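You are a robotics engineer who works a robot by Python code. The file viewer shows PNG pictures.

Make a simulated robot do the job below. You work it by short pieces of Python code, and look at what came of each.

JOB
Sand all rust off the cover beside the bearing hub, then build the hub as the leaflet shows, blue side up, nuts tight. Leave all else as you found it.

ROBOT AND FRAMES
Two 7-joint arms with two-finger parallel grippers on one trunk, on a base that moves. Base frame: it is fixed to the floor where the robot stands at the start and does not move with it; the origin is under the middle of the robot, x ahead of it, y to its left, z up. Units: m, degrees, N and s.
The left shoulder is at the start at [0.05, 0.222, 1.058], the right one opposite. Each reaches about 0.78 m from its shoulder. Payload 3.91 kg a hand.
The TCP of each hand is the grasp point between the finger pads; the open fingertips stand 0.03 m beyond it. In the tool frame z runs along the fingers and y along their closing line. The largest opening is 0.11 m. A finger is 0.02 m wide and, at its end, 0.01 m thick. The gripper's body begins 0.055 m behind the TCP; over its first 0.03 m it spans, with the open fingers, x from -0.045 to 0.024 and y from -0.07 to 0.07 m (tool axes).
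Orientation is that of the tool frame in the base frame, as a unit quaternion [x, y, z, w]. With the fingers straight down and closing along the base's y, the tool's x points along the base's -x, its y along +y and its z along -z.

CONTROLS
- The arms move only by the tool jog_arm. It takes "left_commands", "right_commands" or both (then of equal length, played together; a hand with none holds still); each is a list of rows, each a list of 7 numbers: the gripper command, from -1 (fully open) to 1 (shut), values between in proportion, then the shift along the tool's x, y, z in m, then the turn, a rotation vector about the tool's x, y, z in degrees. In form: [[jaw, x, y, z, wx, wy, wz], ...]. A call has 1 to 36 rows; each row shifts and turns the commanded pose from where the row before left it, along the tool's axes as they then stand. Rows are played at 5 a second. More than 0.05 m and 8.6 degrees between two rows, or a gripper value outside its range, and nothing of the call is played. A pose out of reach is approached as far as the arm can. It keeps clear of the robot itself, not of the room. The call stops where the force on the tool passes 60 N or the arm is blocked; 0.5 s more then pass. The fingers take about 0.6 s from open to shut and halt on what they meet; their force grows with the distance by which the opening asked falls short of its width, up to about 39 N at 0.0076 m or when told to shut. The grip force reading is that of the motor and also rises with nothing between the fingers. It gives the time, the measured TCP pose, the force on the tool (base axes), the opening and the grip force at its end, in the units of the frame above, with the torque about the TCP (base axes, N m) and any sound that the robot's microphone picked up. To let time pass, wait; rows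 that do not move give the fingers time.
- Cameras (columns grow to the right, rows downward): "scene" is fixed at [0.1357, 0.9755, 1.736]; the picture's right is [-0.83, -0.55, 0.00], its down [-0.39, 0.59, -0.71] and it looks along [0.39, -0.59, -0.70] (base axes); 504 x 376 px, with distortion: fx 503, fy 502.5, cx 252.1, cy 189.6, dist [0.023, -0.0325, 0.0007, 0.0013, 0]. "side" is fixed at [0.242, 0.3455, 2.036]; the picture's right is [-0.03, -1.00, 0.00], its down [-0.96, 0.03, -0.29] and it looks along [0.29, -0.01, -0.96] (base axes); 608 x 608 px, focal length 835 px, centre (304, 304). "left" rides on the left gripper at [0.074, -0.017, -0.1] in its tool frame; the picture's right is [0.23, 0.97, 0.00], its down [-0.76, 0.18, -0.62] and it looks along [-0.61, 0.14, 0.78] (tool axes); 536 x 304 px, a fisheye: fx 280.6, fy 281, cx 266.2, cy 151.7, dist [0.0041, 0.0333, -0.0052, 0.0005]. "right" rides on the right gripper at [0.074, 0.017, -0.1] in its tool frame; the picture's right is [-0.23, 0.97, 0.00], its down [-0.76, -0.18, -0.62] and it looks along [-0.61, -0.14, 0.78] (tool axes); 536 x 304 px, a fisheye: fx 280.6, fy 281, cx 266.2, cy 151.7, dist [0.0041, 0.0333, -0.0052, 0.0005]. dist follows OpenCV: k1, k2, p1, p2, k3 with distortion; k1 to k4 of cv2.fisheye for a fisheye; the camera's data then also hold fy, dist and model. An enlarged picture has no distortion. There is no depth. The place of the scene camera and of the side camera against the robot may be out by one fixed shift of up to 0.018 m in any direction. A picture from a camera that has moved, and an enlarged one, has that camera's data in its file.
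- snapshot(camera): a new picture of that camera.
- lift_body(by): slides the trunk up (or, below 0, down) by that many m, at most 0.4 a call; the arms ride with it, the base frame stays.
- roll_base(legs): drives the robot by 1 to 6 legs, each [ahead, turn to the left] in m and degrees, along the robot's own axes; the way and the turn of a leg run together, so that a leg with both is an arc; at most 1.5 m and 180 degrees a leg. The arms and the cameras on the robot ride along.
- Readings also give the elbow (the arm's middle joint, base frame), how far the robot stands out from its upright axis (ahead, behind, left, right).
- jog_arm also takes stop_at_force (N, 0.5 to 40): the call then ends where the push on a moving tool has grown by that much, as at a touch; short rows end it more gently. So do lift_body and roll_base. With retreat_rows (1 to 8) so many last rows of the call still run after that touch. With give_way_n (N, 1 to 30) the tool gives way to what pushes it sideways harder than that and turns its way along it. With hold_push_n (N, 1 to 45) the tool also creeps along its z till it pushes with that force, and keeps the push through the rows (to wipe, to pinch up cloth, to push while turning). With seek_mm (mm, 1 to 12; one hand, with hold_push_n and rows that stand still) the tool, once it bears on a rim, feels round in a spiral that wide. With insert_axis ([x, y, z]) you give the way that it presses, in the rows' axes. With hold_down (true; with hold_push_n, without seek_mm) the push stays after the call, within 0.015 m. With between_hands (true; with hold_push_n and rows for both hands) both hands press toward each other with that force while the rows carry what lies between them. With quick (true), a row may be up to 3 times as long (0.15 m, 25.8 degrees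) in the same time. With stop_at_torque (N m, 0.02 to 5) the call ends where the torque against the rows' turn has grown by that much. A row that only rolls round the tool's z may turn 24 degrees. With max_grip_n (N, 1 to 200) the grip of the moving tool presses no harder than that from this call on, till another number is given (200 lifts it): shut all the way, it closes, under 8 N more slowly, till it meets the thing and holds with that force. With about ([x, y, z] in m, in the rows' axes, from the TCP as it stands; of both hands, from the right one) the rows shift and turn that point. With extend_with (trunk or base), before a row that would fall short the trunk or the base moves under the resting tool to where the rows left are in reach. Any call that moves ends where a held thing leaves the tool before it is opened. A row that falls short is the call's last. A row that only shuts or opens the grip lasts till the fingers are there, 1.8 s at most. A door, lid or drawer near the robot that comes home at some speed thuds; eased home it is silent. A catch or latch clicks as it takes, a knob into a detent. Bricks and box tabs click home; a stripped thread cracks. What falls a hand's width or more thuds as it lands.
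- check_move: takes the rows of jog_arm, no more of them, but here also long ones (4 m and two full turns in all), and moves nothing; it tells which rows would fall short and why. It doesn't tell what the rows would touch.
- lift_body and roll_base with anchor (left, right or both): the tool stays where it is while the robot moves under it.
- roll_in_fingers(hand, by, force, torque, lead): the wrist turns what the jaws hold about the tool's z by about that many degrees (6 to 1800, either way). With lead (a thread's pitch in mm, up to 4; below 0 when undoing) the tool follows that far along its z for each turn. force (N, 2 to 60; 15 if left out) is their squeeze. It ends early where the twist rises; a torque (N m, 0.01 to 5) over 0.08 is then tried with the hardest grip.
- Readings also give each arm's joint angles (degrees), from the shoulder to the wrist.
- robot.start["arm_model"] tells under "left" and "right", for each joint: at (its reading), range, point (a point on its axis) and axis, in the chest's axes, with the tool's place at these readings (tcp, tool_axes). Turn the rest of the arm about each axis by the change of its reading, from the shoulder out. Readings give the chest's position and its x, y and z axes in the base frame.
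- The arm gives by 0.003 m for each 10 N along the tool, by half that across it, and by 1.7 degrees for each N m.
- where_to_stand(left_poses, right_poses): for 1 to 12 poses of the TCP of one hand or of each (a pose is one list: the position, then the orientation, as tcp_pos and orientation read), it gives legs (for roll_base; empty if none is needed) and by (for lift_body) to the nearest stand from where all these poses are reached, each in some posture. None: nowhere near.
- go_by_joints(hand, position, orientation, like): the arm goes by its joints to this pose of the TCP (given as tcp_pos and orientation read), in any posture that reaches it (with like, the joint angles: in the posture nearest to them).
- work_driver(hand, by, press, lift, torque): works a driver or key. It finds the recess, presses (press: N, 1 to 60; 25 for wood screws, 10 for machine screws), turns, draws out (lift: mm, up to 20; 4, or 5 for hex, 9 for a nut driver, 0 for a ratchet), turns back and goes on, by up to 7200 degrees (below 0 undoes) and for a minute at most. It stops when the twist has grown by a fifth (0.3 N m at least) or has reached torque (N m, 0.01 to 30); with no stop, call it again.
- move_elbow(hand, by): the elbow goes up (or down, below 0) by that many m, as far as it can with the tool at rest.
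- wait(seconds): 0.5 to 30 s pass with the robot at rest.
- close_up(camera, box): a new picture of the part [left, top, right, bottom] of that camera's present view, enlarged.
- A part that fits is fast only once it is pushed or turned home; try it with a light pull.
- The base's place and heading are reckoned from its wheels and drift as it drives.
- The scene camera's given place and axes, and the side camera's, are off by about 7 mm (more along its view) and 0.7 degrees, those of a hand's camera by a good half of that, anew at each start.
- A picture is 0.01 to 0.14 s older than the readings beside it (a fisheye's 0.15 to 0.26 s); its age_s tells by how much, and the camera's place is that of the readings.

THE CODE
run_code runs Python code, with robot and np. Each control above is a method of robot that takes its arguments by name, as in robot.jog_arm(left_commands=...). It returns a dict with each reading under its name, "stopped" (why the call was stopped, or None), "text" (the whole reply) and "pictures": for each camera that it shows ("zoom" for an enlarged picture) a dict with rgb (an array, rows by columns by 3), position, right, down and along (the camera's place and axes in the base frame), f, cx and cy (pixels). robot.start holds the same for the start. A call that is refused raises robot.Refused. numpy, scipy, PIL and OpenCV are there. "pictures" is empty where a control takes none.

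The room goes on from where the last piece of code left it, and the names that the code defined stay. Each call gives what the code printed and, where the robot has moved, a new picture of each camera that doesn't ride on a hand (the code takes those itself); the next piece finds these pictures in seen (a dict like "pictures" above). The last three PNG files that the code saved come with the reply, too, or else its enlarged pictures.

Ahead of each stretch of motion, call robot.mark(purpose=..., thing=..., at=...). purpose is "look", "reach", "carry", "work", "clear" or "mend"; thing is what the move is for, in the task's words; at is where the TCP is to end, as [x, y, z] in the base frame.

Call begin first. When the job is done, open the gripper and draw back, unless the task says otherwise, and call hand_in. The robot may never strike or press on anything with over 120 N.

Request:
begin()

```text
The code runs in /workdir/runs/start0.
time: 0.0
left_tcp_pos: [0.391, 0.3266, 1.0176]
left_orientation: [0.0, 1.0, -0.001, 0.0]
left_contact_force: [-0.8, -0.3, 0.0]
left_ft_torque: [-0.02, 0.07, -0.01]
left_gripper_width: 0.1101
left_grasp_force: 0.1
left_joint angles: [-21.9, 125.9, 30.7, 105.4, 122.9, -85.2, 30.4]
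left_elbow: [0.1349, 0.4586, 1.2213]
right_tcp_pos: [0.4026, -0.0255, 1.0228]
right_orientation: [0.0, 1.0, 0.001, 0.001]
right_contact_force: [-0.9, 0.5, -0.1]
right_ft_torque: [-0.01, 0.0, 0.04]
right_gripper_width: 0.1099
right_grasp_force: 0.1
right_joint angles: [110.1, 18.3, -85.5, 92.9, -70.2, 99.4, -103.0]
right_elbow: [0.3208, -0.2987, 1.1582]
trunk travel left (down, up): [-0.3, 0.182]
robot x, y, heading: [-0.0015, -0.0027, -0.0]
stands out: [0.448, 0.293, 0.532, 0.354]
chest position: [0.0012, 0.0007, 1.0568]
chest axes: [[1.0, 0.0, 0.0], [0.0, 1.0, 0.0], [0.0, 0.0, 1.0]]
at 0 s; pictures: scene, side
```

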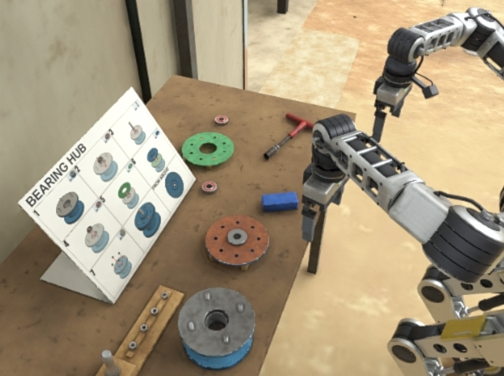

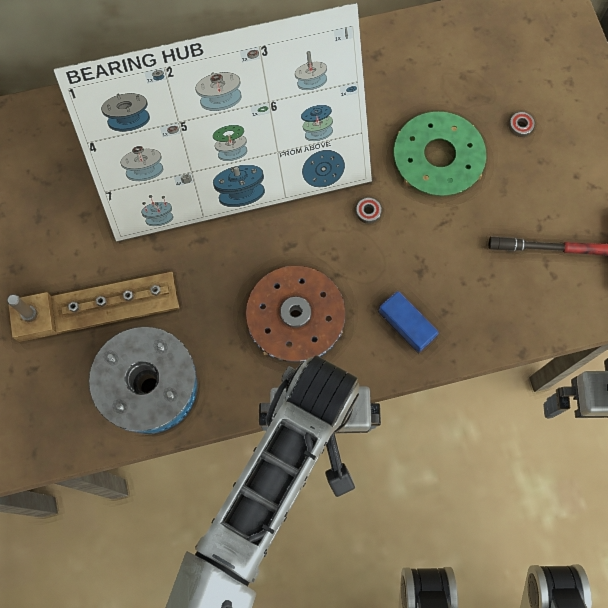

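```python
from PIL import Image
import cv2
print(robot.start.keys())
def save(p,name):
    Image.fromarray(np.asarray(p['rgb'],dtype=np.uint8)).save(name)
r=robot.close_up(camera='side',box=[50,0,380,250])
print(r.keys(), r['pictures']['zoom'].keys(), r['pictures']['zoom']['rgb'].shape)
save(r['pictures']['zoom'],'a.png')
r=robot.close_up(camera='scene',box=[10,80,210,310])
save(r['pictures']['zoom'],'b.png')
print(robot.start['arm_model'])
```

```text
dict_keys(['stopped', 'text', 'time', 'left_tcp_pos', 'left_orientation', 'left_contact_force', 'left_ft_torque', 'left_gripper_width', 'left_grasp_force', 'left_joint angles', 'left_elbow', 'right_tcp_pos', 'right_orientation', 'right_contact_force', 'right_ft_torque', 'right_gripper_width', 'right_grasp_force', 'right_joint angles', 'right_elbow', 'trunk travel left (down, up)', 'robot x, y, heading', 'stands out', 'chest position', 'chest axes', 'pictures', 'arm_model'])
dict_keys(['stopped', 'text', '1.84 times; it has an f, cx and cy of its own', 'pictures']) dict_keys(['position', 'right', 'down', 'along', 'f', 'cx', 'cy', 'age_s', 'rgb']) (608, 608, 3)
{'left': {'at': [-21.88, 125.86, 30.72, 105.45, 122.87, -85.23, 30.4], 'range': [[-66.0, 170.0], [-23.0, 147.0], [-147.0, 147.0], [2.0, 144.0], [-164.0, 164.0], [-115.0, 115.0], [-172.0, 172.0]], 'point': [[0.05, 0.1578, 0.0], [0.05, 0.2222, 0.0], [0.0695, 0.2946, 0.0485], [0.134, 0.4575, 0.163], [0.2225, 0.425, 0.1662], [0.3908, 0.3262, 0.1499], [0.3908, 0.3262, 0.0949]], 'axis': [[0.0, -1.0, 0.0], [0.928, 0.0, -0.3727], [-0.2183, -0.8105, -0.5436], [0.2144, 0.5036, -0.8369], [-0.8595, 0.5043, 0.0833], [-0.5061, -0.8625, -0.0001], [-0.0001, -0.0001, 1.0]], 'slides': [False, False, False, False, False, False, False], 'tcp': [0.3908, 0.3263, -0.0401], 'tool_axes': [[-1.0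, 0.0, -0.0001], [0.0, 1.0, 0.0001], [0.0001, 0.0001, -1.0]]}, 'right': {'at': [110.1, 18.31, -85.51, 92.87, -70.22, 99.39, -103.0], 'range': [[-66.0, 170.0], [-23.0, 147.0], [-147.0, 147.0], [2.0, 144.0], [-164.0, 164.0], [-115.0, 115.0], [-172.0, 172.0]], 'point': [[0.05, -0.1578, 0.0], [0.05, -0.2222, 0.0], [0.1296, -0.2503, 0.0291], [0.3207, -0.2968, 0.1007], [0.3592, -0.2136, 0.1226], [0.4027, -0.0254, 0.1548], [0.4028, -0.0253, 0.0998]], 'axis': [[0.0, -1.0, 0.0], [0.3437, 0.0, -0.9391], [0.8915, -0.3141, 0.3263], [-0.3658, -0.0744, 0.9277], [0.2222, 0.961, 0.1646], [-0.9743, 0.2255, -0.0012], [0.0015, 0.0011, -1.0]], 'slides': [False, False, False, False, False, False, False], 'tcp': [0.403, -0.0251, -0.0352], 'tool_axes': [[-1.0, 0.0005, -0.0015], [0.0005, 1.0, 0.0011], [0.0015, 0.0011, -1.0]]}}
at 0 s; pictures: a.png, b.png
```

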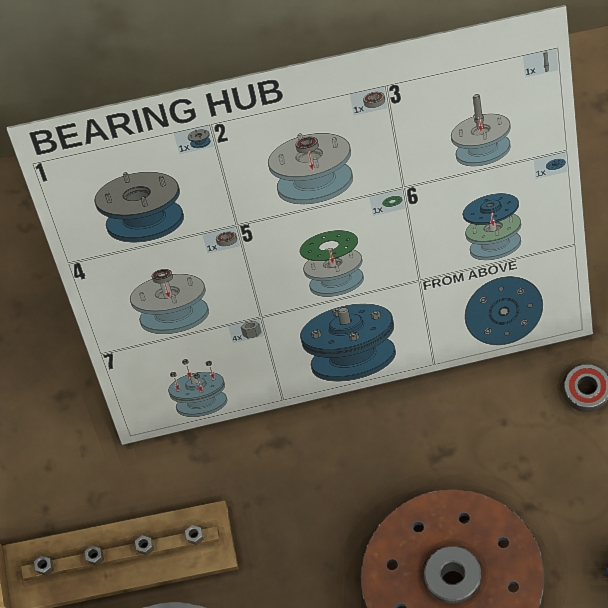

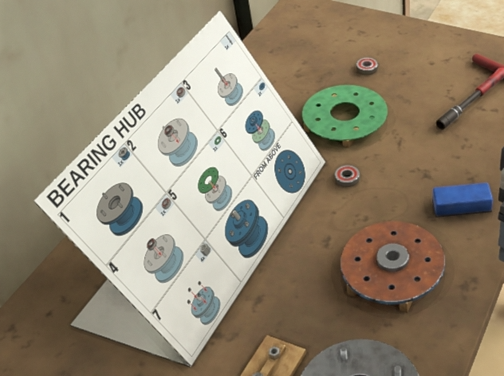

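```python
def zoom(cam,box,name=None):
    r=robot.close_up(camera=cam,box=[int(b) for b in box])
    p=r['pictures']['zoom']
    if name: save(p,name)
    return p
zoom('side',[60,30,270,170],'a.png')
zoom('side',[200,10,380,150],'b.png')
zoom('side',[195,95,365,225],'c.png')
```

```text
at 0 s; pictures: a.png, b.png, c.png
```

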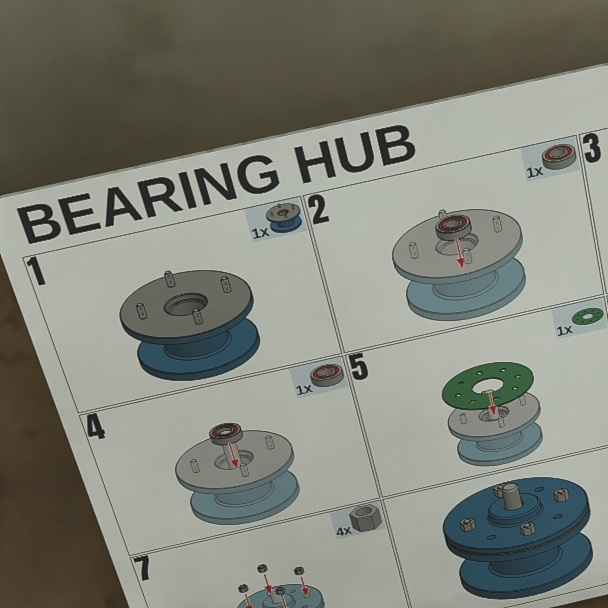

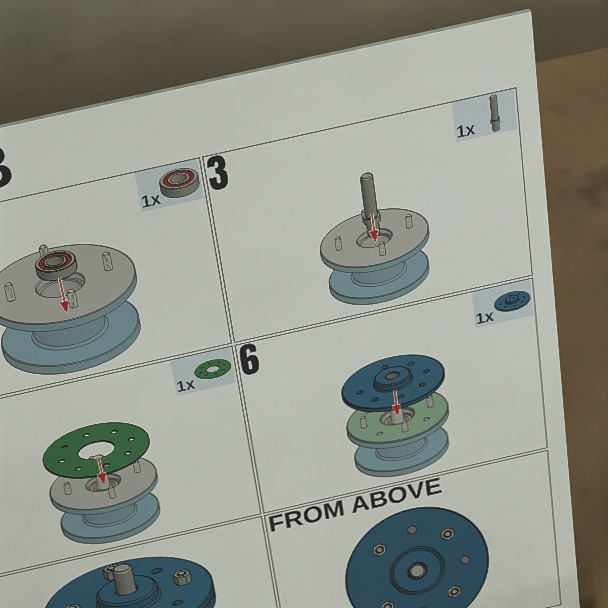

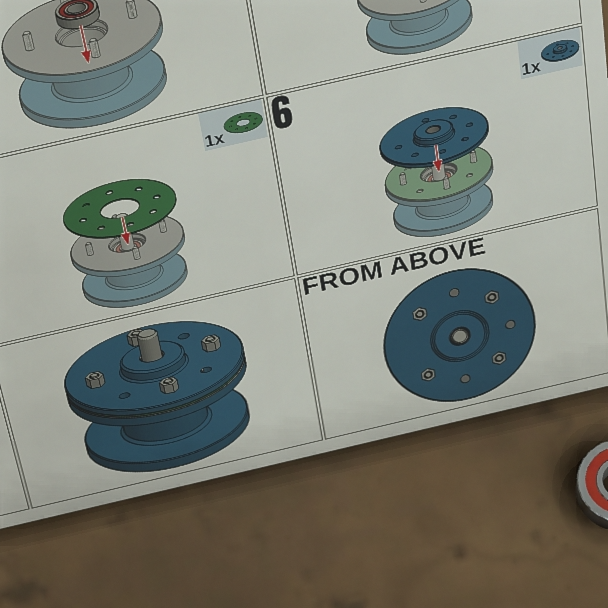

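```python
zoom('side',[270,75,370,195],'a.png')
zoom('side',[190,120,290,220],'b.png')
zoom('side',[100,130,200,240],'c.png')
```

```text
at 0 s; pictures: a.png, b.png, c.png
```

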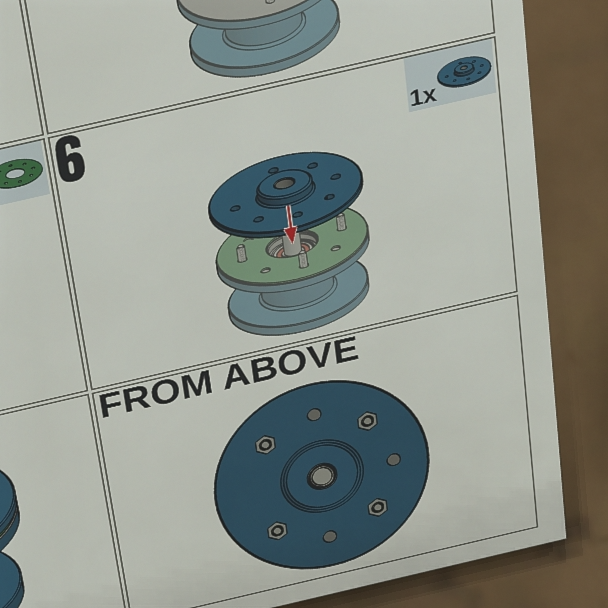

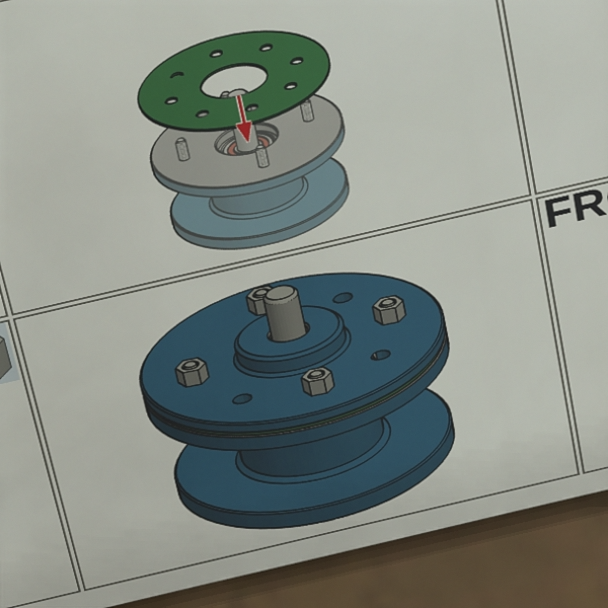

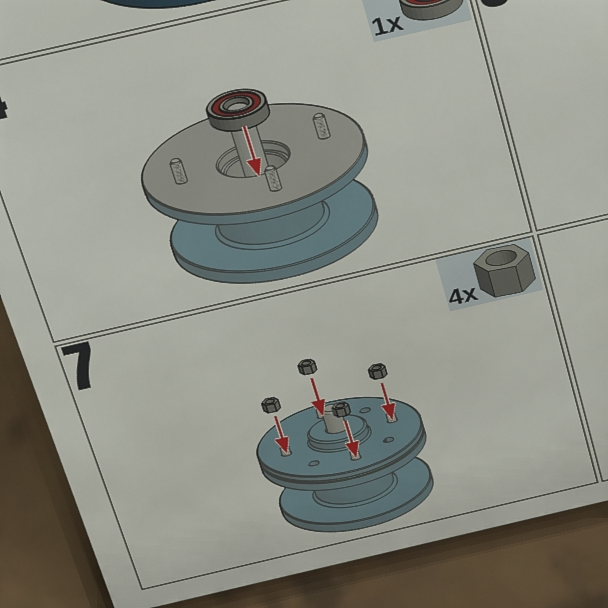

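```python
zoom('side',[80,315,210,445],'a.png')
zoom('side',[235,255,355,375],'b.png')
zoom('side',[0,220,190,400],'c.png')
```

```text
at 0 s; pictures: a.png, b.png, c.png
```

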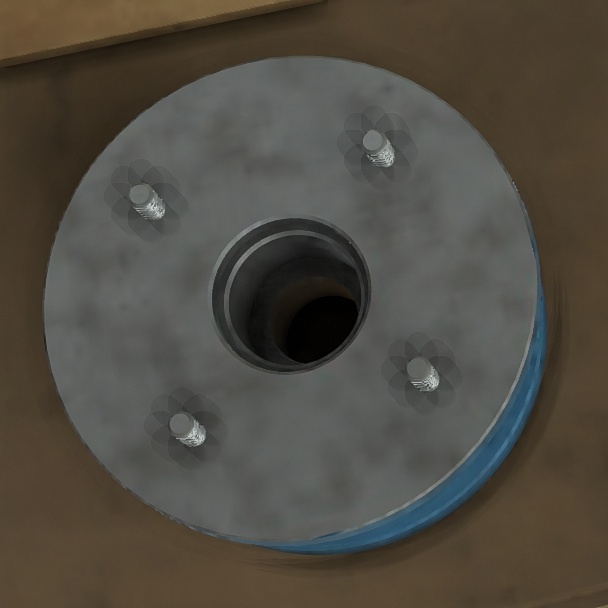

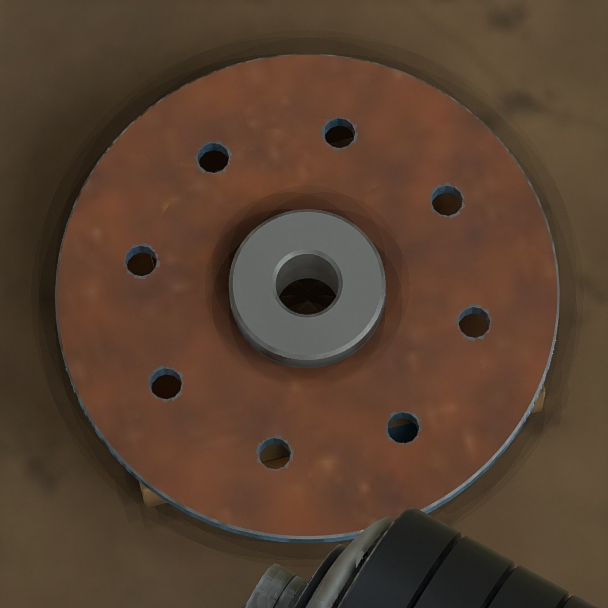

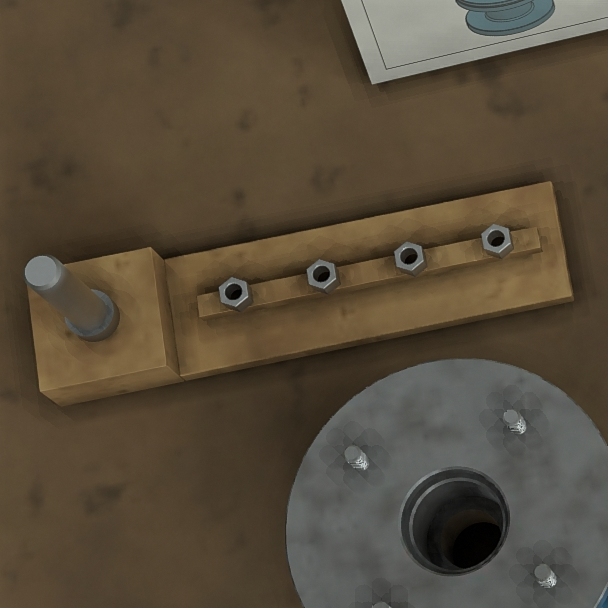

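```python
zoom('scene',[160,275,290,376],'a.png')
zoom('scene',[190,185,310,280],'b.png')
zoom('scene',[70,275,200,376],'c.png')
```

```text
at 0 s; pictures: a.png, b.png, c.png
```

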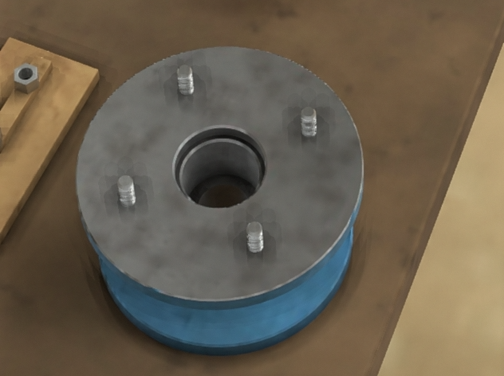

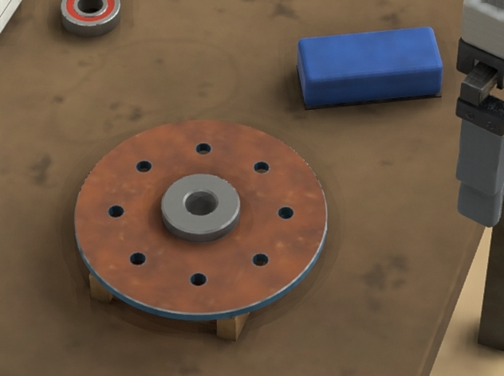

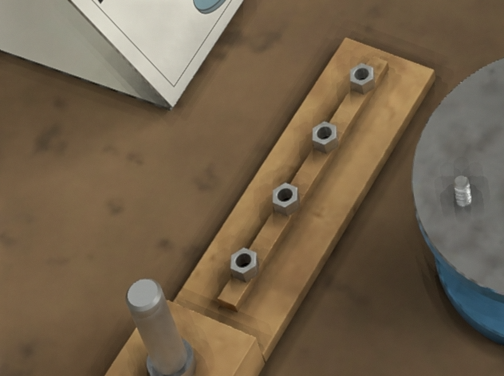

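```python
zoom('side',[385,80,545,240],'a.png')
zoom('side',[460,170,608,318],'b.png')
zoom('side',[345,275,455,385],'c.png')
```

```text
at 0 s; pictures: a.png, b.png, c.png
```

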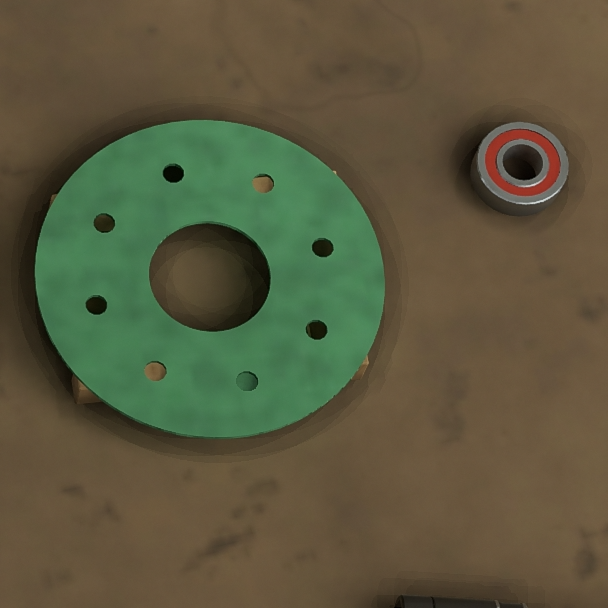

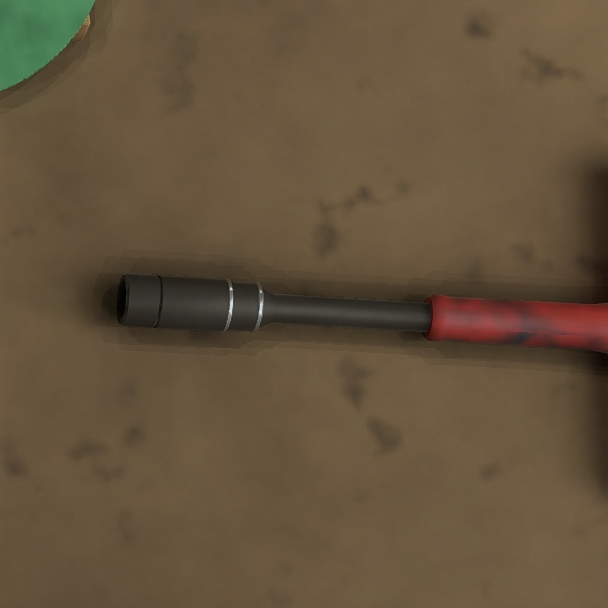

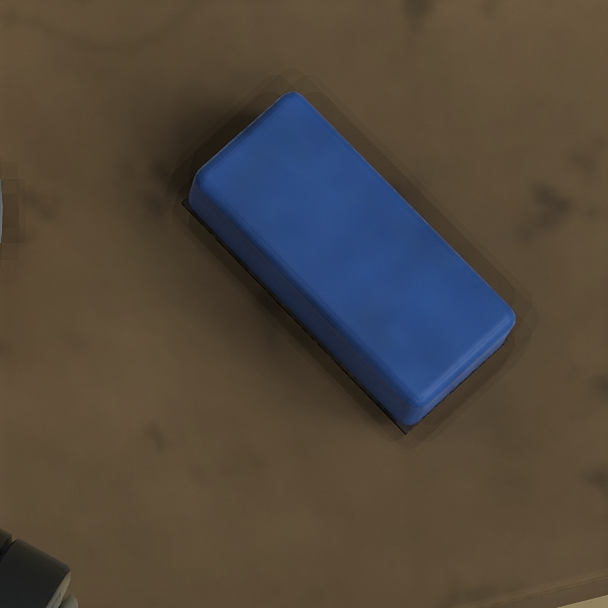

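```python
zoom('scene',[170,110,260,200],'a.png')
zoom('scene',[245,100,335,170],'b.png')
zoom('scene',[240,170,320,230],'c.png')
```

```text
at 0 s; pictures: a.png, b.png, c.png
```

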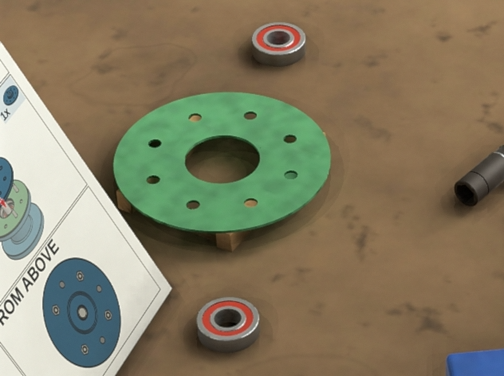

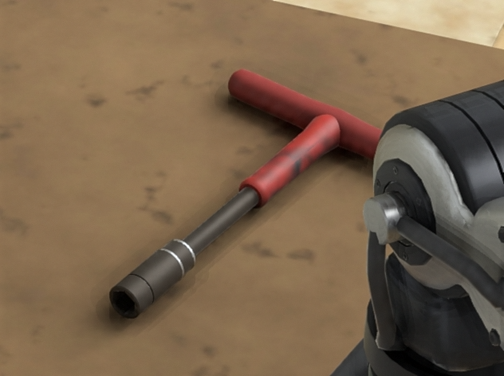

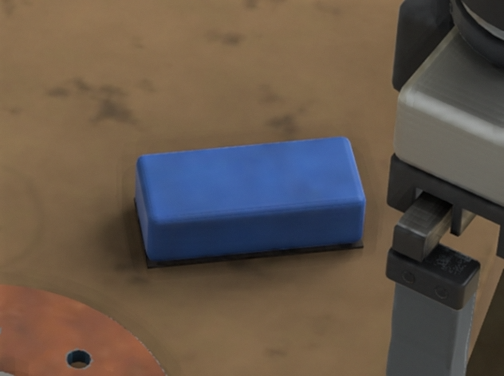

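```python
r=robot.snapshot(camera='left'); save(r['pictures']['left'],'a.png'); print({k:v for k,v in r['pictures']['left'].items() if k!='rgb'})
r=robot.snapshot(camera='right'); save(r['pictures']['right'],'b.png'); print({k:v for k,v in r['pictures']['right'].items() if k!='rgb'})
for c in ['scene','side']: print({k:v for k,v in robot.start['pictures'][c].items() if k!='rgb'})
```

```text
{'position': array([0.315 , 0.31  , 1.1171]), 'right': array([-2.274e-01,  9.738e-01, -5.000e-04]), 'down': array([0.7612, 0.178 , 0.6236]), 'along': array([ 0.6073,  0.1415, -0.7818]), 'f': 280.6, 'cx': 266.2, 'cy': 151.7, 'fy': 281.0, 'dist': array([ 0.0041,  0.0333, -0.0052,  0.0005]), 'model': 'fisheye', 'age_s': 0.241}
{'position': array([ 0.3297, -0.0092,  1.1236]), 'right': array([0.2275, 0.9737, 0.004 ]), 'down': array([ 0.7604, -0.1802,  0.6239]), 'along': array([ 0.6083, -0.1389, -0.7815]), 'f': 280.6, 'cx': 266.2, 'cy': 151.7, 'fy': 281.0, 'dist': array([ 0.0041,  0.0333, -0.0052,  0.0005]), 'model': 'fisheye', 'age_s': 0.216}
{'position': array([0.1357, 0.9755, 1.736 ]), 'right': array([-0.8335, -0.5526,  0.    ]), 'down': array([-0.3894,  0.5874, -0.7094]), 'along': array([ 0.392 , -0.5913, -0.7048]), 'f': 503.0, 'cx': 252.1, 'cy': 189.6, 'fy': 502.5, 'dist': array([ 0.023 , -0.0325,  0.0007,  0.0013,  0.    ]), 'model': 'radial', 'age_s': 0.075}
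{'position': array([0.242 , 0.3455, 2.036 ]), 'right': array([-0.0267, -0.9996,  0.    ]), 'down': array([-0.9565,  0.0256, -0.2906]), 'along': array([ 0.2905, -0.0078, -0.9568]), 'f': 835.2, 'cx': 304.0, 'cy': 304.0, 'age_s': 0.05}
at 0 s; pictures: a.png, b.png
```

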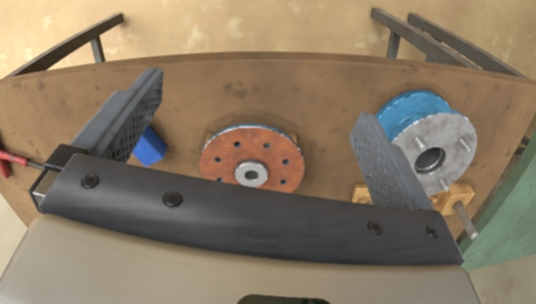

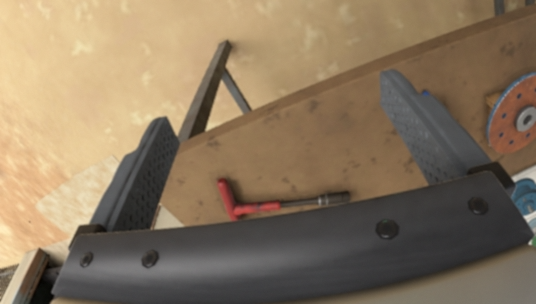

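```python
from scipy.spatial.transform import Rotation as Rot
from scipy.optimize import least_squares
np.set_printoptions(precision=4,suppress=True,linewidth=150)
def axes(p):
    R=np.array([p['right'],p['down'],p['along']],float).T
    u,s,vt=np.linalg.svd(R); return u@vt
def ray(p,u,v):
    fx=p['f']; fy=p.get('fy',fx)
    K=np.array([[fx,0,p['cx']],[0,fy,p['cy']],[0,0,1.]])
    m=p.get('model')
    pt=np.array([[[u,v]]],float)
    if m=='fisheye': xy=cv2.fisheye.undistortPoints(pt,K,np.array(p['dist'],float))[0,0]
    elif m=='radial': xy=cv2.undistortPoints(pt,K,np.array(p['dist'],float))[0,0]
    else: xy=np.array([(u-p['cx'])/fx,(v-p['cy'])/fy])
    d=axes(p)@np.array([xy[0],xy[1],1.]); return np.array(p['position'],float),d/np.linalg.norm(d)
def proj(p,X):
    X=np.atleast_2d(np.array(X,float)); c=(X-np.array(p['position']))@axes(p)
    fx=p['f']; fy=p.get('fy',fx)
    K=np.array([[fx,0,p['cx']],[0,fy,p['cy']],[0,0,1.]])
    m=p.get('model')
    if m=='fisheye': return cv2.fisheye.projectPoints(c[:,None,:].copy(),np.zeros(3),np.zeros(3),K,np.array(p['dist'],float))[0][:,0]
    if m=='radial': return cv2.projectPoints(c,np.zeros(3),np.zeros(3),K,np.array(p['dist'],float))[0][:,0]
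    return np.c_[fx*c[:,0]/c[:,2]+p['cx'],fy*c[:,1]/c[:,2]+p['cy']]
def tri(*obs):
    A=np.zeros((3,3));b=np.zeros(3);rs=[]
    for p,uv in obs:
        o,d=ray(p,*uv);M=np.eye(3)-np.outer(d,d);A+=M;b+=M@o;rs.append((o,M))
    X=np.linalg.solve(A,b);return X,[round(float(np.linalg.norm(M@(X-o)))*1000,1) for o,M in rs]
def onz(p,uv,z):
    o,d=ray(p,*uv);return o+d*(z-o[2])/d[2]
Zs_h=zoom('side',[80,315,210,445]); Zc_h=zoom('scene',[160,275,290,376])
Zs_c=zoom('side',[235,255,355,375]); Zc_c=zoom('scene',[190,185,310,280])
Zs_r=zoom('side',[0,220,190,400]); Zc_r=zoom('scene',[70,275,200,376])
Zs_g=zoom('side',[385,80,545,240]); Zc_g=zoom('scene',[170,110,260,200])
Zs_d=zoom('side',[460,170,608,318]); Zc_d=zoom('scene',[245,100,335,170])
Zs_b=zoom('side',[345,275,455,385]); Zc_b=zoom('scene',[240,170,320,230])
print({k:v for k,v in Zc_h.items() if k!='rgb'})
for n,a,b in [('A',(139,194),(126,184)),('B',(374,140),(185,72)),('C',(419,369),(308,114)),('D',(181,425),(254,230)),('bore',(290,295),(220,167))]:
    print(n,tri((Zs_h,a),(Zc_h,b)))
print('boss',tri((Zs_c,(308,283)),(Zc_c,(201,202))))
for n,a,b in [('n1',(497,238),(362,74)),('n2',(410,256),(325,133)),('n3',(322,274),(285,195)),('n4',(234,291),(243,260)),('shaft',(42,272),(145,295))]:
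    print(n,tri((Zs_r,a),(Zc_r,b)))
print('gasket',tri((Zs_g,(210,276)),(Zc_g,(222,159))))
print('b far',tri((Zs_g,(523,162)),(Zc_g,(279,37))))
print('drv tip',tri((Zs_d,(122,300)),(Zc_d,(124,303))))
print('drv red',tri((Zs_d,(431,317)),(Zc_d,(250,194))))
print('blk paper',tri((Zs_b,(182,203)),(Zc_b,(147,267))),tri((Zs_b,(405,433)),(Zc_b,(364,247))))
L0=zoom('left',[190,110,320,200],'a.png'); L1=zoom('left',[360,80,490,240],'b.png'); R0=zoom('right',[200,150,370,240],'c.png')
for p in (L0,L1,R0): print({k:v for k,v in p.items() if k!='rgb'})
```

```text
{'position': array([0.1357, 0.9755, 1.736 ]), 'right': array([-0.8335, -0.5526,  0.    ]), 'down': array([-0.3894,  0.5874, -0.7094]), 'along': array([ 0.392 , -0.5913, -0.7048]), 'f': 1881.9, 'cx': 353.3, 'cy': -319.5, 'age_s': 0.075}
A (array([0.5219, 0.6166, 0.86  ]), [5.6, 5.6])
B (array([0.5375, 0.5447, 0.8597]), [5.2, 5.2])
C (array([0.4657, 0.5296, 0.8602]), [4.7, 4.7])
D (array([0.4501, 0.6012, 0.8604]), [4.9, 4.9])
bore (array([0.4936, 0.573 , 0.8414]), [4.8, 4.8])
boss (array([0.6003, 0.3472, 0.806 ]), [4.4, 4.4])
n1 (array([0.644 , 0.5651, 0.7944]), [5.0, 5.0])
n2 (array([0.6359, 0.6072, 0.7943]), [5.1, 5.1])
n3 (array([0.6279, 0.6495, 0.7945]), [5.0, 5.0])
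n4 (array([0.6202, 0.6917, 0.7947]), [5.1, 5.1])
shaft (array([0.6065, 0.7564, 0.8754]), [5.3, 5.3])
gasket (array([0.8761, 0.1009, 0.7804]), [3.8, 3.8])
b far (array([ 0.9318, -0.0437,  0.7735]), [3.7, 3.7])
drv tip (array([0.7161, 0.032 , 0.7744]), [3.6, 3.6])
drv red (array([ 0.7075, -0.0891,  0.772 ]), [2.8, 2.8])
blk paper (array([0.6075, 0.2176, 0.7668]), [3.9, 3.9]) (array([0.5378, 0.1583, 0.7675]), [4.2, 4.2])
{'position': array([0.315 , 0.31  , 1.1171]), 'right': array([-0.2274,  0.9738, -0.0005]), 'down': array([0.7612, 0.178 , 0.6236]), 'along': array([ 0.6073,  0.1415, -0.7818]), 'f': 1123.5, 'cx': 315.6, 'cy': 253.9, 'age_s': 0.241}
{'position': array([0.315 , 0.31  , 1.1171]), 'right': array([-0.2274,  0.9738, -0.0005]), 'down': array([0.7612, 0.178 , 0.6236]), 'along': array([ 0.6073,  0.1415, -0.7818]), 'f': 724.6, 'cx': -235.7, 'cy': 238.1, 'age_s': 0.241}
{'position': array([ 0.3297, -0.0092,  1.1236]), 'right': array([0.2275, 0.9737, 0.004 ]), 'down': array([ 0.7604, -0.1802,  0.6239]), 'along': array([ 0.6083, -0.1389, -0.7815]), 'f': 825.1, 'cx': 204.9, 'cy': 129.9, 'age_s': 0.216}
at 0 s; pictures: a.png, b.png, c.png
```

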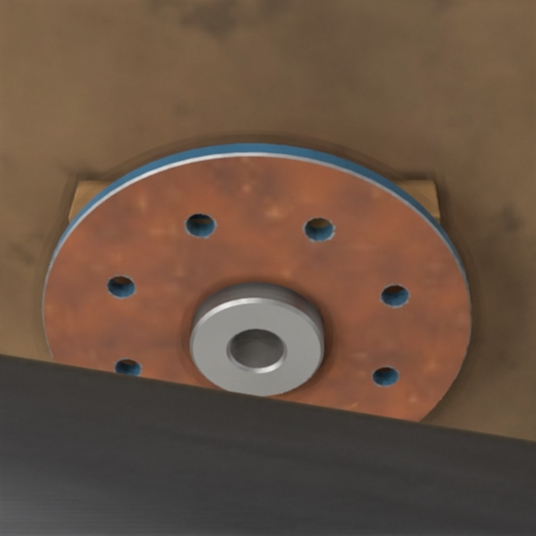

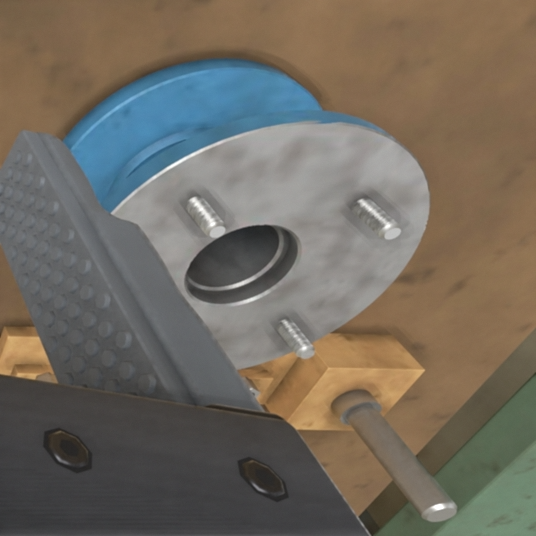

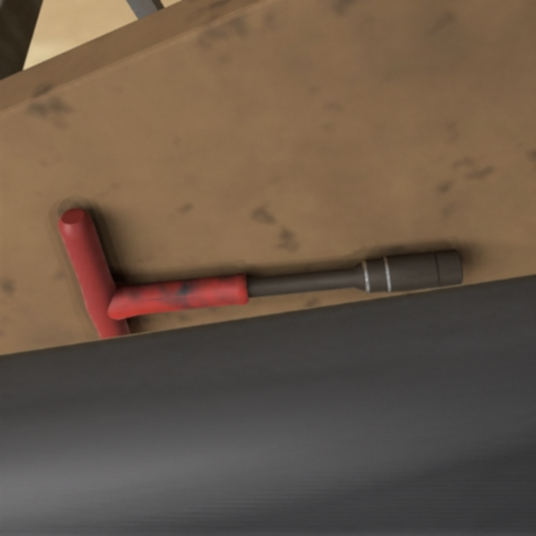

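```python
zoom('scene',[280,150,504,376],'a.png')
zoom('side',[300,300,608,608],'b.png')
r=robot.snapshot(camera='left'); PL=r['pictures']['left']
r=robot.snapshot(camera='right'); PR=r['pictures']['right']
S0=robot.start['pictures']['side']; C0=robot.start['pictures']['scene']
e1=onz(S0,(0,497),0.767); e2=onz(S0,(608,345),0.767); print(e1,e2,np.degrees(np.arctan2(*(e2-e1)[[0,1]]*[1,-1])))
print('knees',tri((S0,(428,590)),(C0,(405,350))),tri((S0,(555,590)),(C0,(435,290))))
print('legs',tri((S0,(537,390)),(C0,(313,273))), onz(S0,(537,390),0),onz(S0,(125,492),0),onz(S0,(55,510),0))
for uv in [(116,241),(372,181)]: print('leaflet foot',onz(S0,uv,0.767))
print('leaflet top',tri((S0,(54,68)),(C0,(19,206))),tri((S0,(357,4)),(C0,(133,87))))
print('leaflet bottom',tri((S0,(116,241)),(C0,(114,303))),tri((S0,(372,181)),(C0,(196,178))))
a=zoom('side',[295,320,335,360])['rgb']; b=zoom('side',[430,160,470,200])['rgb']
Image.fromarray(np.hstack([a,b])).save('c.png')
```

```text
[0.3402 0.7941 0.767 ] [ 0.5475 -0.1385  0.767 ] 12.537632634705922
knees (array([0.1679, 0.1047, 0.3176]), [7.5, 7.5]) (array([ 0.1634, -0.1359,  0.3408]), [6.4, 6.4])
legs (array([ 0.6377, -0.2644, -0.0824]), [0.5, 0.5]) [ 0.6228 -0.2405  0.    ] [0.4032 0.7682 0.    ] [0.3658 0.9325 0.    ]
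leaflet foot [0.7424 0.6377 0.767 ]
leaflet foot [0.8379 0.2165 0.767 ]
leaflet top (array([0.889 , 0.6687, 1.0286]), [7.3, 7.3]) (array([0.9778, 0.2497, 1.0365]), [4.9, 4.9])
leaflet bottom (array([0.7346, 0.6341, 0.7736]), [5.2, 5.2]) (array([0.8308, 0.2161, 0.7735]), [3.9, 3.9])
at 0 s; pictures: a.png, b.png, c.png
```

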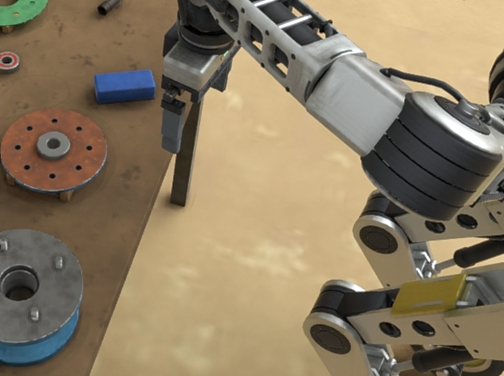

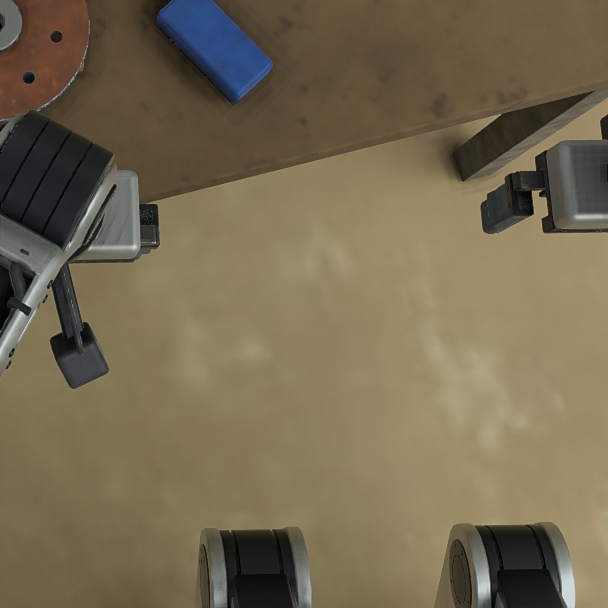

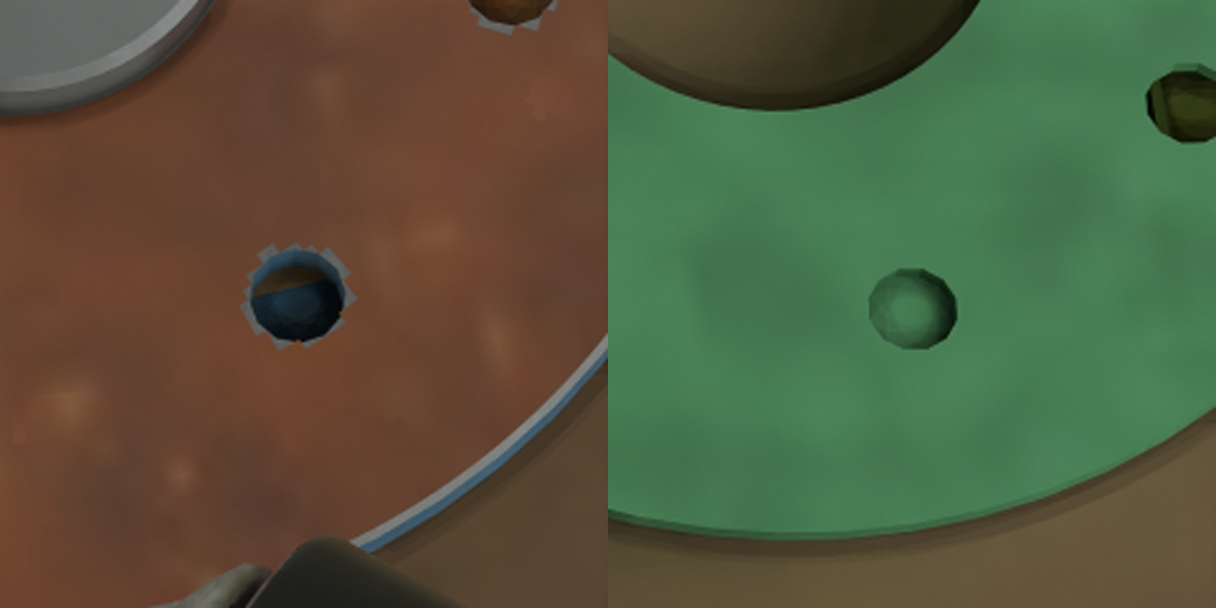

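```python
AM=robot.start['arm_model']
def fk(h,q):
    m=AM[h];R=np.eye(3);t=np.zeros(3);pts=[];axs=[]
    for i in range(7):
        p=np.array(m['point'][i]);a=np.array(m['axis'][i]);a=a/np.linalg.norm(a)
        pts.append(R@p+t);axs.append(R@a)
        Ri=Rot.from_rotvec(a*np.radians(q[i]-m['at'][i])).as_matrix()
        t=R@(p-Ri@p)+t;R=R@Ri
    T=np.array(m['tool_axes']).T;u,s,vt=np.linalg.svd(T);T=u@vt
    return R@np.array(m['tcp'])+t,R@T,np.array(pts),np.array(axs)
def Rz(d): return Rot.from_euler('z',d,degrees=True).as_matrix()
def Rx(d): return Rot.from_euler('x',d,degrees=True).as_matrix()
def Ry(d): return Rot.from_euler('y',d,degrees=True).as_matrix()
D0=np.diag([-1.,1,-1])
def down(yaw): return Rz(yaw)@D0
def ik(h,P,R,q0,base,it=60):
    # base=(x,y,heading,chest z)
    B=Rz(base[2]);Pl=B.T@(np.array(P)-np.array([base[0],base[1],base[3]]));Rl=B.T@R
    rg=np.array(AM[h]['range']);q=np.array(q0,float)
    for k in range(it):
        p,r,pts,axs=fk(h,q)
        e=np.r_[Pl-p,0.3*Rot.from_matrix(Rl@r.T).as_rotvec()]
        if np.linalg.norm(e)<1e-4: break
        J=np.vstack([np.cross(axs,p-pts).T,0.3*axs.T])
        w=np.clip(np.minimum(q-rg[:,0],rg[:,1]-q)/25,0.05,1)
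        Jw=J*w
        dq=w*(Jw.T@np.linalg.solve(Jw@Jw.T+1e-4*np.eye(6),e));n=np.abs(dq).max()
        if n>0.3:dq*=0.3/n
        q=np.clip(q+np.degrees(dq),rg[:,0],rg[:,1])
    return q,np.linalg.norm(e),B@pts[3]+np.array([base[0],base[1],base[3]])
TH=12.5;nv=Rz(TH)[:,0];uv_=Rz(TH)[:,1];v0=nv[:2]@e1[:2]
def tab(P): return (round(float(nv[:2]@np.array(P)[:2]-v0),3),round(float(uv_[:2]@np.array(P)[:2]),3))
def untab(v,u): return (nv*(v+v0)+uv_*u)[:2]
items=dict(hub=(0.4936,0.573,0.875),cover=(0.60,0.347,0.83),block=(0.585,0.178,0.81),bnear=(*onz(S0,(369,208),0.778)[:2],0.80),gasket=(0.876,0.10,0.80),bfar=(0.932,-0.044,0.80),drv=(0.705,-0.12,0.80),shaft=(0.6065,0.756,0.885),n1=(0.644,0.565,0.815),n4=(0.62,0.692,0.815))
for k,v in items.items(): print(k,np.array(v),tab(v))
for (v,u,hd,cz) in [(-0.22,0.17,32,1.057),(-0.22,0.17,32,1.0),(-0.2,0.15,40,1.02),(-0.25,0.15,45,1.02)]:
    b=(*untab(v,u),hd,cz);print('stand',np.array(b))
    for h,ks in [('right',['hub','cover','block','bnear','gasket','bfar','drv']),('left',['hub','cover','shaft','n1','n4','bnear'])]:
        for k in ks:
            q,e,el=ik(h,items[k],down(hd),AM[h]['at'],b)
            print('  ',h,k,np.round(q),round(e,4),np.round(el,2))
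```

```text
hub [0.4936 0.573  0.875 ] (0.102, 0.453)
cover [0.6   0.347 0.83 ] (0.157, 0.209)
block [0.585 0.178 0.81 ] (0.106, 0.047)
bnear [0.7847 0.2249 0.8   ] (0.311, 0.05)
gasket [0.876 0.1   0.8  ] (0.373, -0.092)
bfar [ 0.932 -0.044  0.8  ] (0.396, -0.245)
drv [ 0.705 -0.12   0.8  ] (0.158, -0.27)
shaft [0.6065 0.756  0.885 ] (0.252, 0.607)
n1 [0.644 0.565 0.815] (0.247, 0.412)
n4 [0.62  0.692 0.815] (0.251, 0.541)
stand [ 0.2404  0.2274 32.      1.057 ]
   right hub [  94.  -16.  -93.   65.  -85.   88. -100.] 0.0 [0.59 0.3  1.07]
   right cover [ 89.  34. -96. 115. -94.  84. -98.] 0.0 [0.7  0.08 1.05]
   right block [  85.   69. -101.  143. -103.   82. -105.] 0.0001 [ 0.65 -0.1   1.04]
   right bnear [  85.   56.  -96.   96.  -94.   80. -140.] 0.0 [ 0.68 -0.04  1.04]
   right gasket [  85.   66.  -96.   78.  -90.   79. -168.] 0.0 [ 0.66 -0.08  1.04]
   right bfar [  82.   75.  -93.   67.  -92.   78. -172.] 0.0846 [ 0.63 -0.12  1.06]
   right drv [  47.  115.  -77.  115.  -88.   59. -172.] 0.0381 [ 0.47 -0.22  1.1 ]
   left hub [-55. 145.  49. 114. 110. -63.  63.] 0.0 [0.26 0.69 1.19]
   left cover [-66. 147.  69. 113.  98. -61.  96.] 0.222 [0.29 0.69 1.16]
   left shaft [-66. 147.  50.  63. 121. -73.  23.] 0.0543 [0.29 0.7  1.15]
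   left n1 [-66. 147.  56.  88. 109. -61.  57.] 0.1402 [0.29 0.7  1.15]
   left n4 [-66. 147.  47.  75. 118. -61.  35.] 0.0916 [0.29 0.7  1.15]
   left bnear [-66. 147.  70.  98.  95. -55. 102.] 0.4687 [0.29 0.69 1.16]
stand [ 0.2404  0.2274 32.      1.    ]
   right hub [ 101.  -16.  -90.   63.  -79.   92. -101.] 0.0 [0.58 0.3  1.05]
   right cover [ 95.  34. -92. 116. -86.  89. -98.] 0.0 [0.7  0.08 1.02]
   right block [  92.   70.  -92.  144.  -90.   89. -106.] 0.0035 [ 0.65 -0.1   1.  ]
   right bnear [  91.   57.  -93.   98.  -90.   88. -140.] 0.0 [ 0.68 -0.04  1.  ]
   right gasket [  91.   67.  -93.   79.  -89.   88. -168.] 0.0 [ 0.66 -0.09  1.  ]
   right bfar [  91.   76.  -94.   68.  -92.   86. -172.] 0.0861 [ 0.63 -0.12  1.02]
   right drv [  72.  117.  -81.  116.  -88.   80. -172.] 0.0472 [ 0.45 -0.23  1.  ]
   left hub [-47. 145.  50. 112. 119. -68.  59.] 0.0 [0.24 0.68 1.16]
   left cover [-66. 147.  76. 111. 104. -68.  93.] 0.2039 [0.29 0.69 1.1 ]
   left shaft [-66. 147.  60.  59. 116. -83.  23.] 0.0435 [0.29 0.7  1.1 ]
   left n1 [-66. 147.  63.  86. 110. -70.  56.] 0.1178 [0.29 0.69 1.1 ]
   left n4 [-66. 147.  54.  72. 116. -71.  35.] 0.0668 [0.29 0.7  1.09]
   left bnear [-66. 147.  75.  96.  99. -60.  99.] 0.4517 [0.29 0.69 1.1 ]
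stand [ 0.2643  0.2122 40.      1.02  ]
   right hub [  98.  -10.  -91.   70.  -82.   90. -100.] 0.0 [0.62 0.31 1.06]
   right cover [ 93.  40. -93. 123. -89.  87. -96.] 0.0 [0.74 0.1  1.03]
   right block [  83.   76.  -89.  144.  -95.   89. -106.] 0.0497 [ 0.7  -0.08  1.01]
   right bnear [  89.   69.  -94.  109.  -92.   85. -140.] 0.0 [ 0.71 -0.05  1.02]
   right gasket [  90.   82.  -95.   93.  -90.   84. -169.] 0.0 [ 0.68 -0.11  1.02]
   right bfar [  17.   93.  -27.   83.  -90.   80. -172.] 0.0918 [ 0.65 -0.14  1.03]
   right drv [  45.  131.  -81.  127.  -87.   54. -172.] 0.0661 [ 0.48 -0.21  1.1 ]
   left hub [-59. 146.  61. 109. 112. -73.  65.] 0.0 [0.24 0.67 1.14]
   left cover [-66. 147.  75. 115. 101. -65. 100.] 0.2298 [0.25 0.68 1.12]
   left shaft [-66. 147.  60.  61. 116. -79.  29.] 0.0989 [0.25 0.68 1.12]
   left n1 [-66. 147.  63.  89. 108. -66.  62.] 0.1634 [0.25 0.68 1.12]
   left n4 [-66. 147.  55.  74. 115. -67.  41.] 0.1222 [0.25 0.68 1.11]
   left bnear [-66. 147.  75. 103.  96. -57. 109.] 0.4786 [0.25 0.68 1.12]
stand [ 0.2155  0.2014 45.      1.02  ]
   right hub [  96.   -1.  -90.   70.  -84.   92. -109.] 0.0 [0.6  0.31 1.05]
   right cover [  92.   49.  -93.  120.  -89.   88. -109.] 0.0 [0.71 0.08 1.03]
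   right block [  87.   86.  -93.  144.  -94.   87. -120.] 0.0176 [ 0.64 -0.1   1.02]
   right bnear [  89.   73.  -94.  101.  -91.   85. -152.] 0.0 [ 0.68 -0.04  1.02]
   right gasket [  97.   83. -103.   85.  -90.   83. -172.] 0.0324 [ 0.65 -0.09  1.02]
   right bfar [  32.   93.  -42.   76.  -92.   79. -172.] 0.1303 [ 0.63 -0.12  1.04]
   right drv [  47.  129.  -82.  121.  -87.   54. -172.] 0.0885 [ 0.47 -0.2   1.09]
   left hub [-66. 147.  70.  97. 109. -77.  65.] 0.0723 [0.16 0.67 1.12]
   left cover [-66. 147.  75. 109. 101. -64.  99.] 0.2963 [0.16 0.67 1.12]
   left shaft [-66. 147.  63.  57. 115. -75.  35.] 0.2054 [0.16 0.67 1.12]
   left n1 [-66. 147.  65.  83. 108. -64.  65.] 0.2573 [0.16 0.67 1.12]
   left n4 [-66. 147.  59.  69. 114. -65.  45.] 0.2251 [0.16 0.67 1.12]
   left bnear [-66. 147.  76. 101.  94. -56. 113.] 0.5465 [0.16 0.67 1.12]
at 0 s; pictures: none, as the robot has not moved
```

```python
seedR=[92,55,-93,100,-90,86,-100]; seedL=[92,55,93,100,90,-86,0]
for (v,u,hd,cz) in [(-0.22,0.18,25,1.057),(-0.24,0.17,28,1.057),(-0.21,0.19,20,1.02)]:
    b=(*untab(v,u),hd,cz);print('stand',np.array(b))
    for h,ks in [('right',['hub','cover','block','bnear','gasket','bfar','drv']),('left',['hub','cover','shaft','n1','n4','bnear'])]:
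        for k in ks:
            q,e,el=ik(h,items[k],down(hd+(-70 if h=='right' else 70)),seedR if h=='right' else seedL,b)
            print('  ',h,k,np.round(q),round(e,4),np.round(el,2))
ps=lambda P,R:[*map(float,P),*map(float,Rot.from_matrix(R).as_quat())]
r=robot.where_to_stand(left_poses=[ps(items[k],down(60)) for k in ['hub','shaft','n1']],right_poses=[ps(items[k],down(-40)) for k in ['hub','cover','block','bnear','gasket','bfar','drv']])
print(r['text'])
```

```text
stand [ 0.2383  0.2372 25.      1.057 ]
   right hub [ 91. -23. -90.  59. -89.  90. -27.] 0.0014 [0.56 0.29 1.06]
   right cover [ 88.  26. -95. 110. -94.  85. -26.] 0.0 [0.68 0.07 1.05]
   right block [  85.   62.  -99.  138. -102.   83.  -33.] 0.0001 [ 0.63 -0.1   1.04]
   right bnear [ 85.  46. -96.  89. -93.  81. -67.] 0.0 [ 0.66 -0.03  1.04]
   right gasket [ 85.  54. -95.  69. -89.  80. -94.] 0.0 [ 0.65 -0.07  1.04]
   right bfar [  84.   53.  -95.   37.  -84.   81. -126.] 0.0 [ 0.65 -0.07  1.03]
   right drv [  86.  105. -100.  108.  -93.   77. -107.] 0.0 [ 0.45 -0.23  1.06]
   left hub [166.  13. 147. 141. 164. -20.  73.] 0.2502 [0.24 0.57 1.33]
   left cover [169.   1. 147. 144. 164. -10. 100.] 0.5281 [0.25 0.51 1.35]
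   left shaft [136.   3. 147.  80. 164. -59.  60.] 0.3033 [0.37 0.58 1.26]
   left n1 [147. -16. 147. 108. 164. -46.  80.] 0.4536 [0.37 0.47 1.29]
   left n4 [135.  -3. 147.  91. 164. -47.  69.] 0.3492 [0.39 0.55 1.26]
   left bnear [  80.  -23.  147.    2.  164. -104.  116.] 0.4964 [0.48 0.48 0.99]
stand [ 0.2209  0.2231 28.      1.057 ]
   right hub [ 92. -21. -91.  55. -88.  90. -33.] 0.0 [0.55 0.29 1.07]
   right cover [ 88.  29. -95. 108. -93.  85. -31.] 0.0001 [0.67 0.07 1.05]
   right block [  85.   63.  -99.  136. -101.   83.  -36.] 0.0 [ 0.62 -0.11  1.04]
   right bnear [ 85.  47. -96.  86. -93.  81. -71.] 0.0 [ 0.66 -0.03  1.04]
   right gasket [ 85.  54. -95.  66. -89.  80. -99.] 0.0001 [ 0.64 -0.06  1.04]
   right bfar [  83.   53.  -95.   32.  -84.   81. -131.] 0.0 [ 0.65 -0.06  1.03]
   right drv [  86.  106. -100.  107.  -93.   77. -109.] 0.0 [ 0.45 -0.24  1.06]
   left hub [164.  11. 147. 138. 164. -23.  76.] 0.2912 [0.21 0.55 1.33]
   left cover [169.   1. 147. 144. 164. -10. 103.] 0.552 [0.22 0.49 1.35]
   left shaft [127.  -2. 147.  61. 164. -70.  64.] 0.3256 [0.38 0.56 1.22]
   left n1 [133. -23. 147.  78. 164. -65.  83.] 0.4562 [0.4  0.45 1.23]
   left n4 [125.  -9. 147.  71. 164. -59.  71.] 0.3644 [0.4  0.53 1.21]
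   left bnear [  81.  -23.  147.    2.  164. -104.  117.] 0.5128 [0.45 0.48 1.  ]
stand [ 0.2459  0.2491 20.      1.02  ]
   right hub [ 93. -23. -83.  61. -90.  95. -21.] 0.0404 [0.57 0.27 1.08]
   right cover [ 92.  22. -92. 110. -89.  88. -23.] 0.0 [0.67 0.07 1.03]
   right block [ 90.  58. -95. 138. -94.  87. -30.] 0.0 [ 0.62 -0.11  1.02]
   right bnear [ 89.  41. -94.  88. -90.  85. -63.] 0.0001 [ 0.65 -0.03  1.01]
   right gasket [ 89.  48. -94.  67. -89.  85. -91.] 0.0001 [ 0.64 -0.07  1.01]
   right bfar [  88.   46.  -94.   33.  -86.   86. -123.] 0.0 [ 0.64 -0.06  1.01]
   right drv [  90.  100.  -96.  107.  -92.   85. -103.] 0.0 [ 0.44 -0.23  1.02]
   left hub [170.  12. 147. 141. 164. -27.  69.] 0.2091 [0.26 0.56 1.3 ]
   left cover [170.   4. 147. 144. 164. -16.  96.] 0.4853 [0.27 0.53 1.31]
   left shaft [146.  10. 147.  89. 164. -56.  56.] 0.2482 [0.36 0.6  1.25]
   left n1 [156.   1. 147. 124. 164. -31.  80.] 0.3825 [0.34 0.54 1.28]
   left n4 [144.   6. 147. 102. 164. -42.  64.] 0.2944 [0.38 0.58 1.25]
   left bnear [  86.  -23.  147.    2.  164. -108.  113.] 0.4777 [0.51 0.47 0.98]
legs: None
by: None
at 0 s; pictures: scene, side
```

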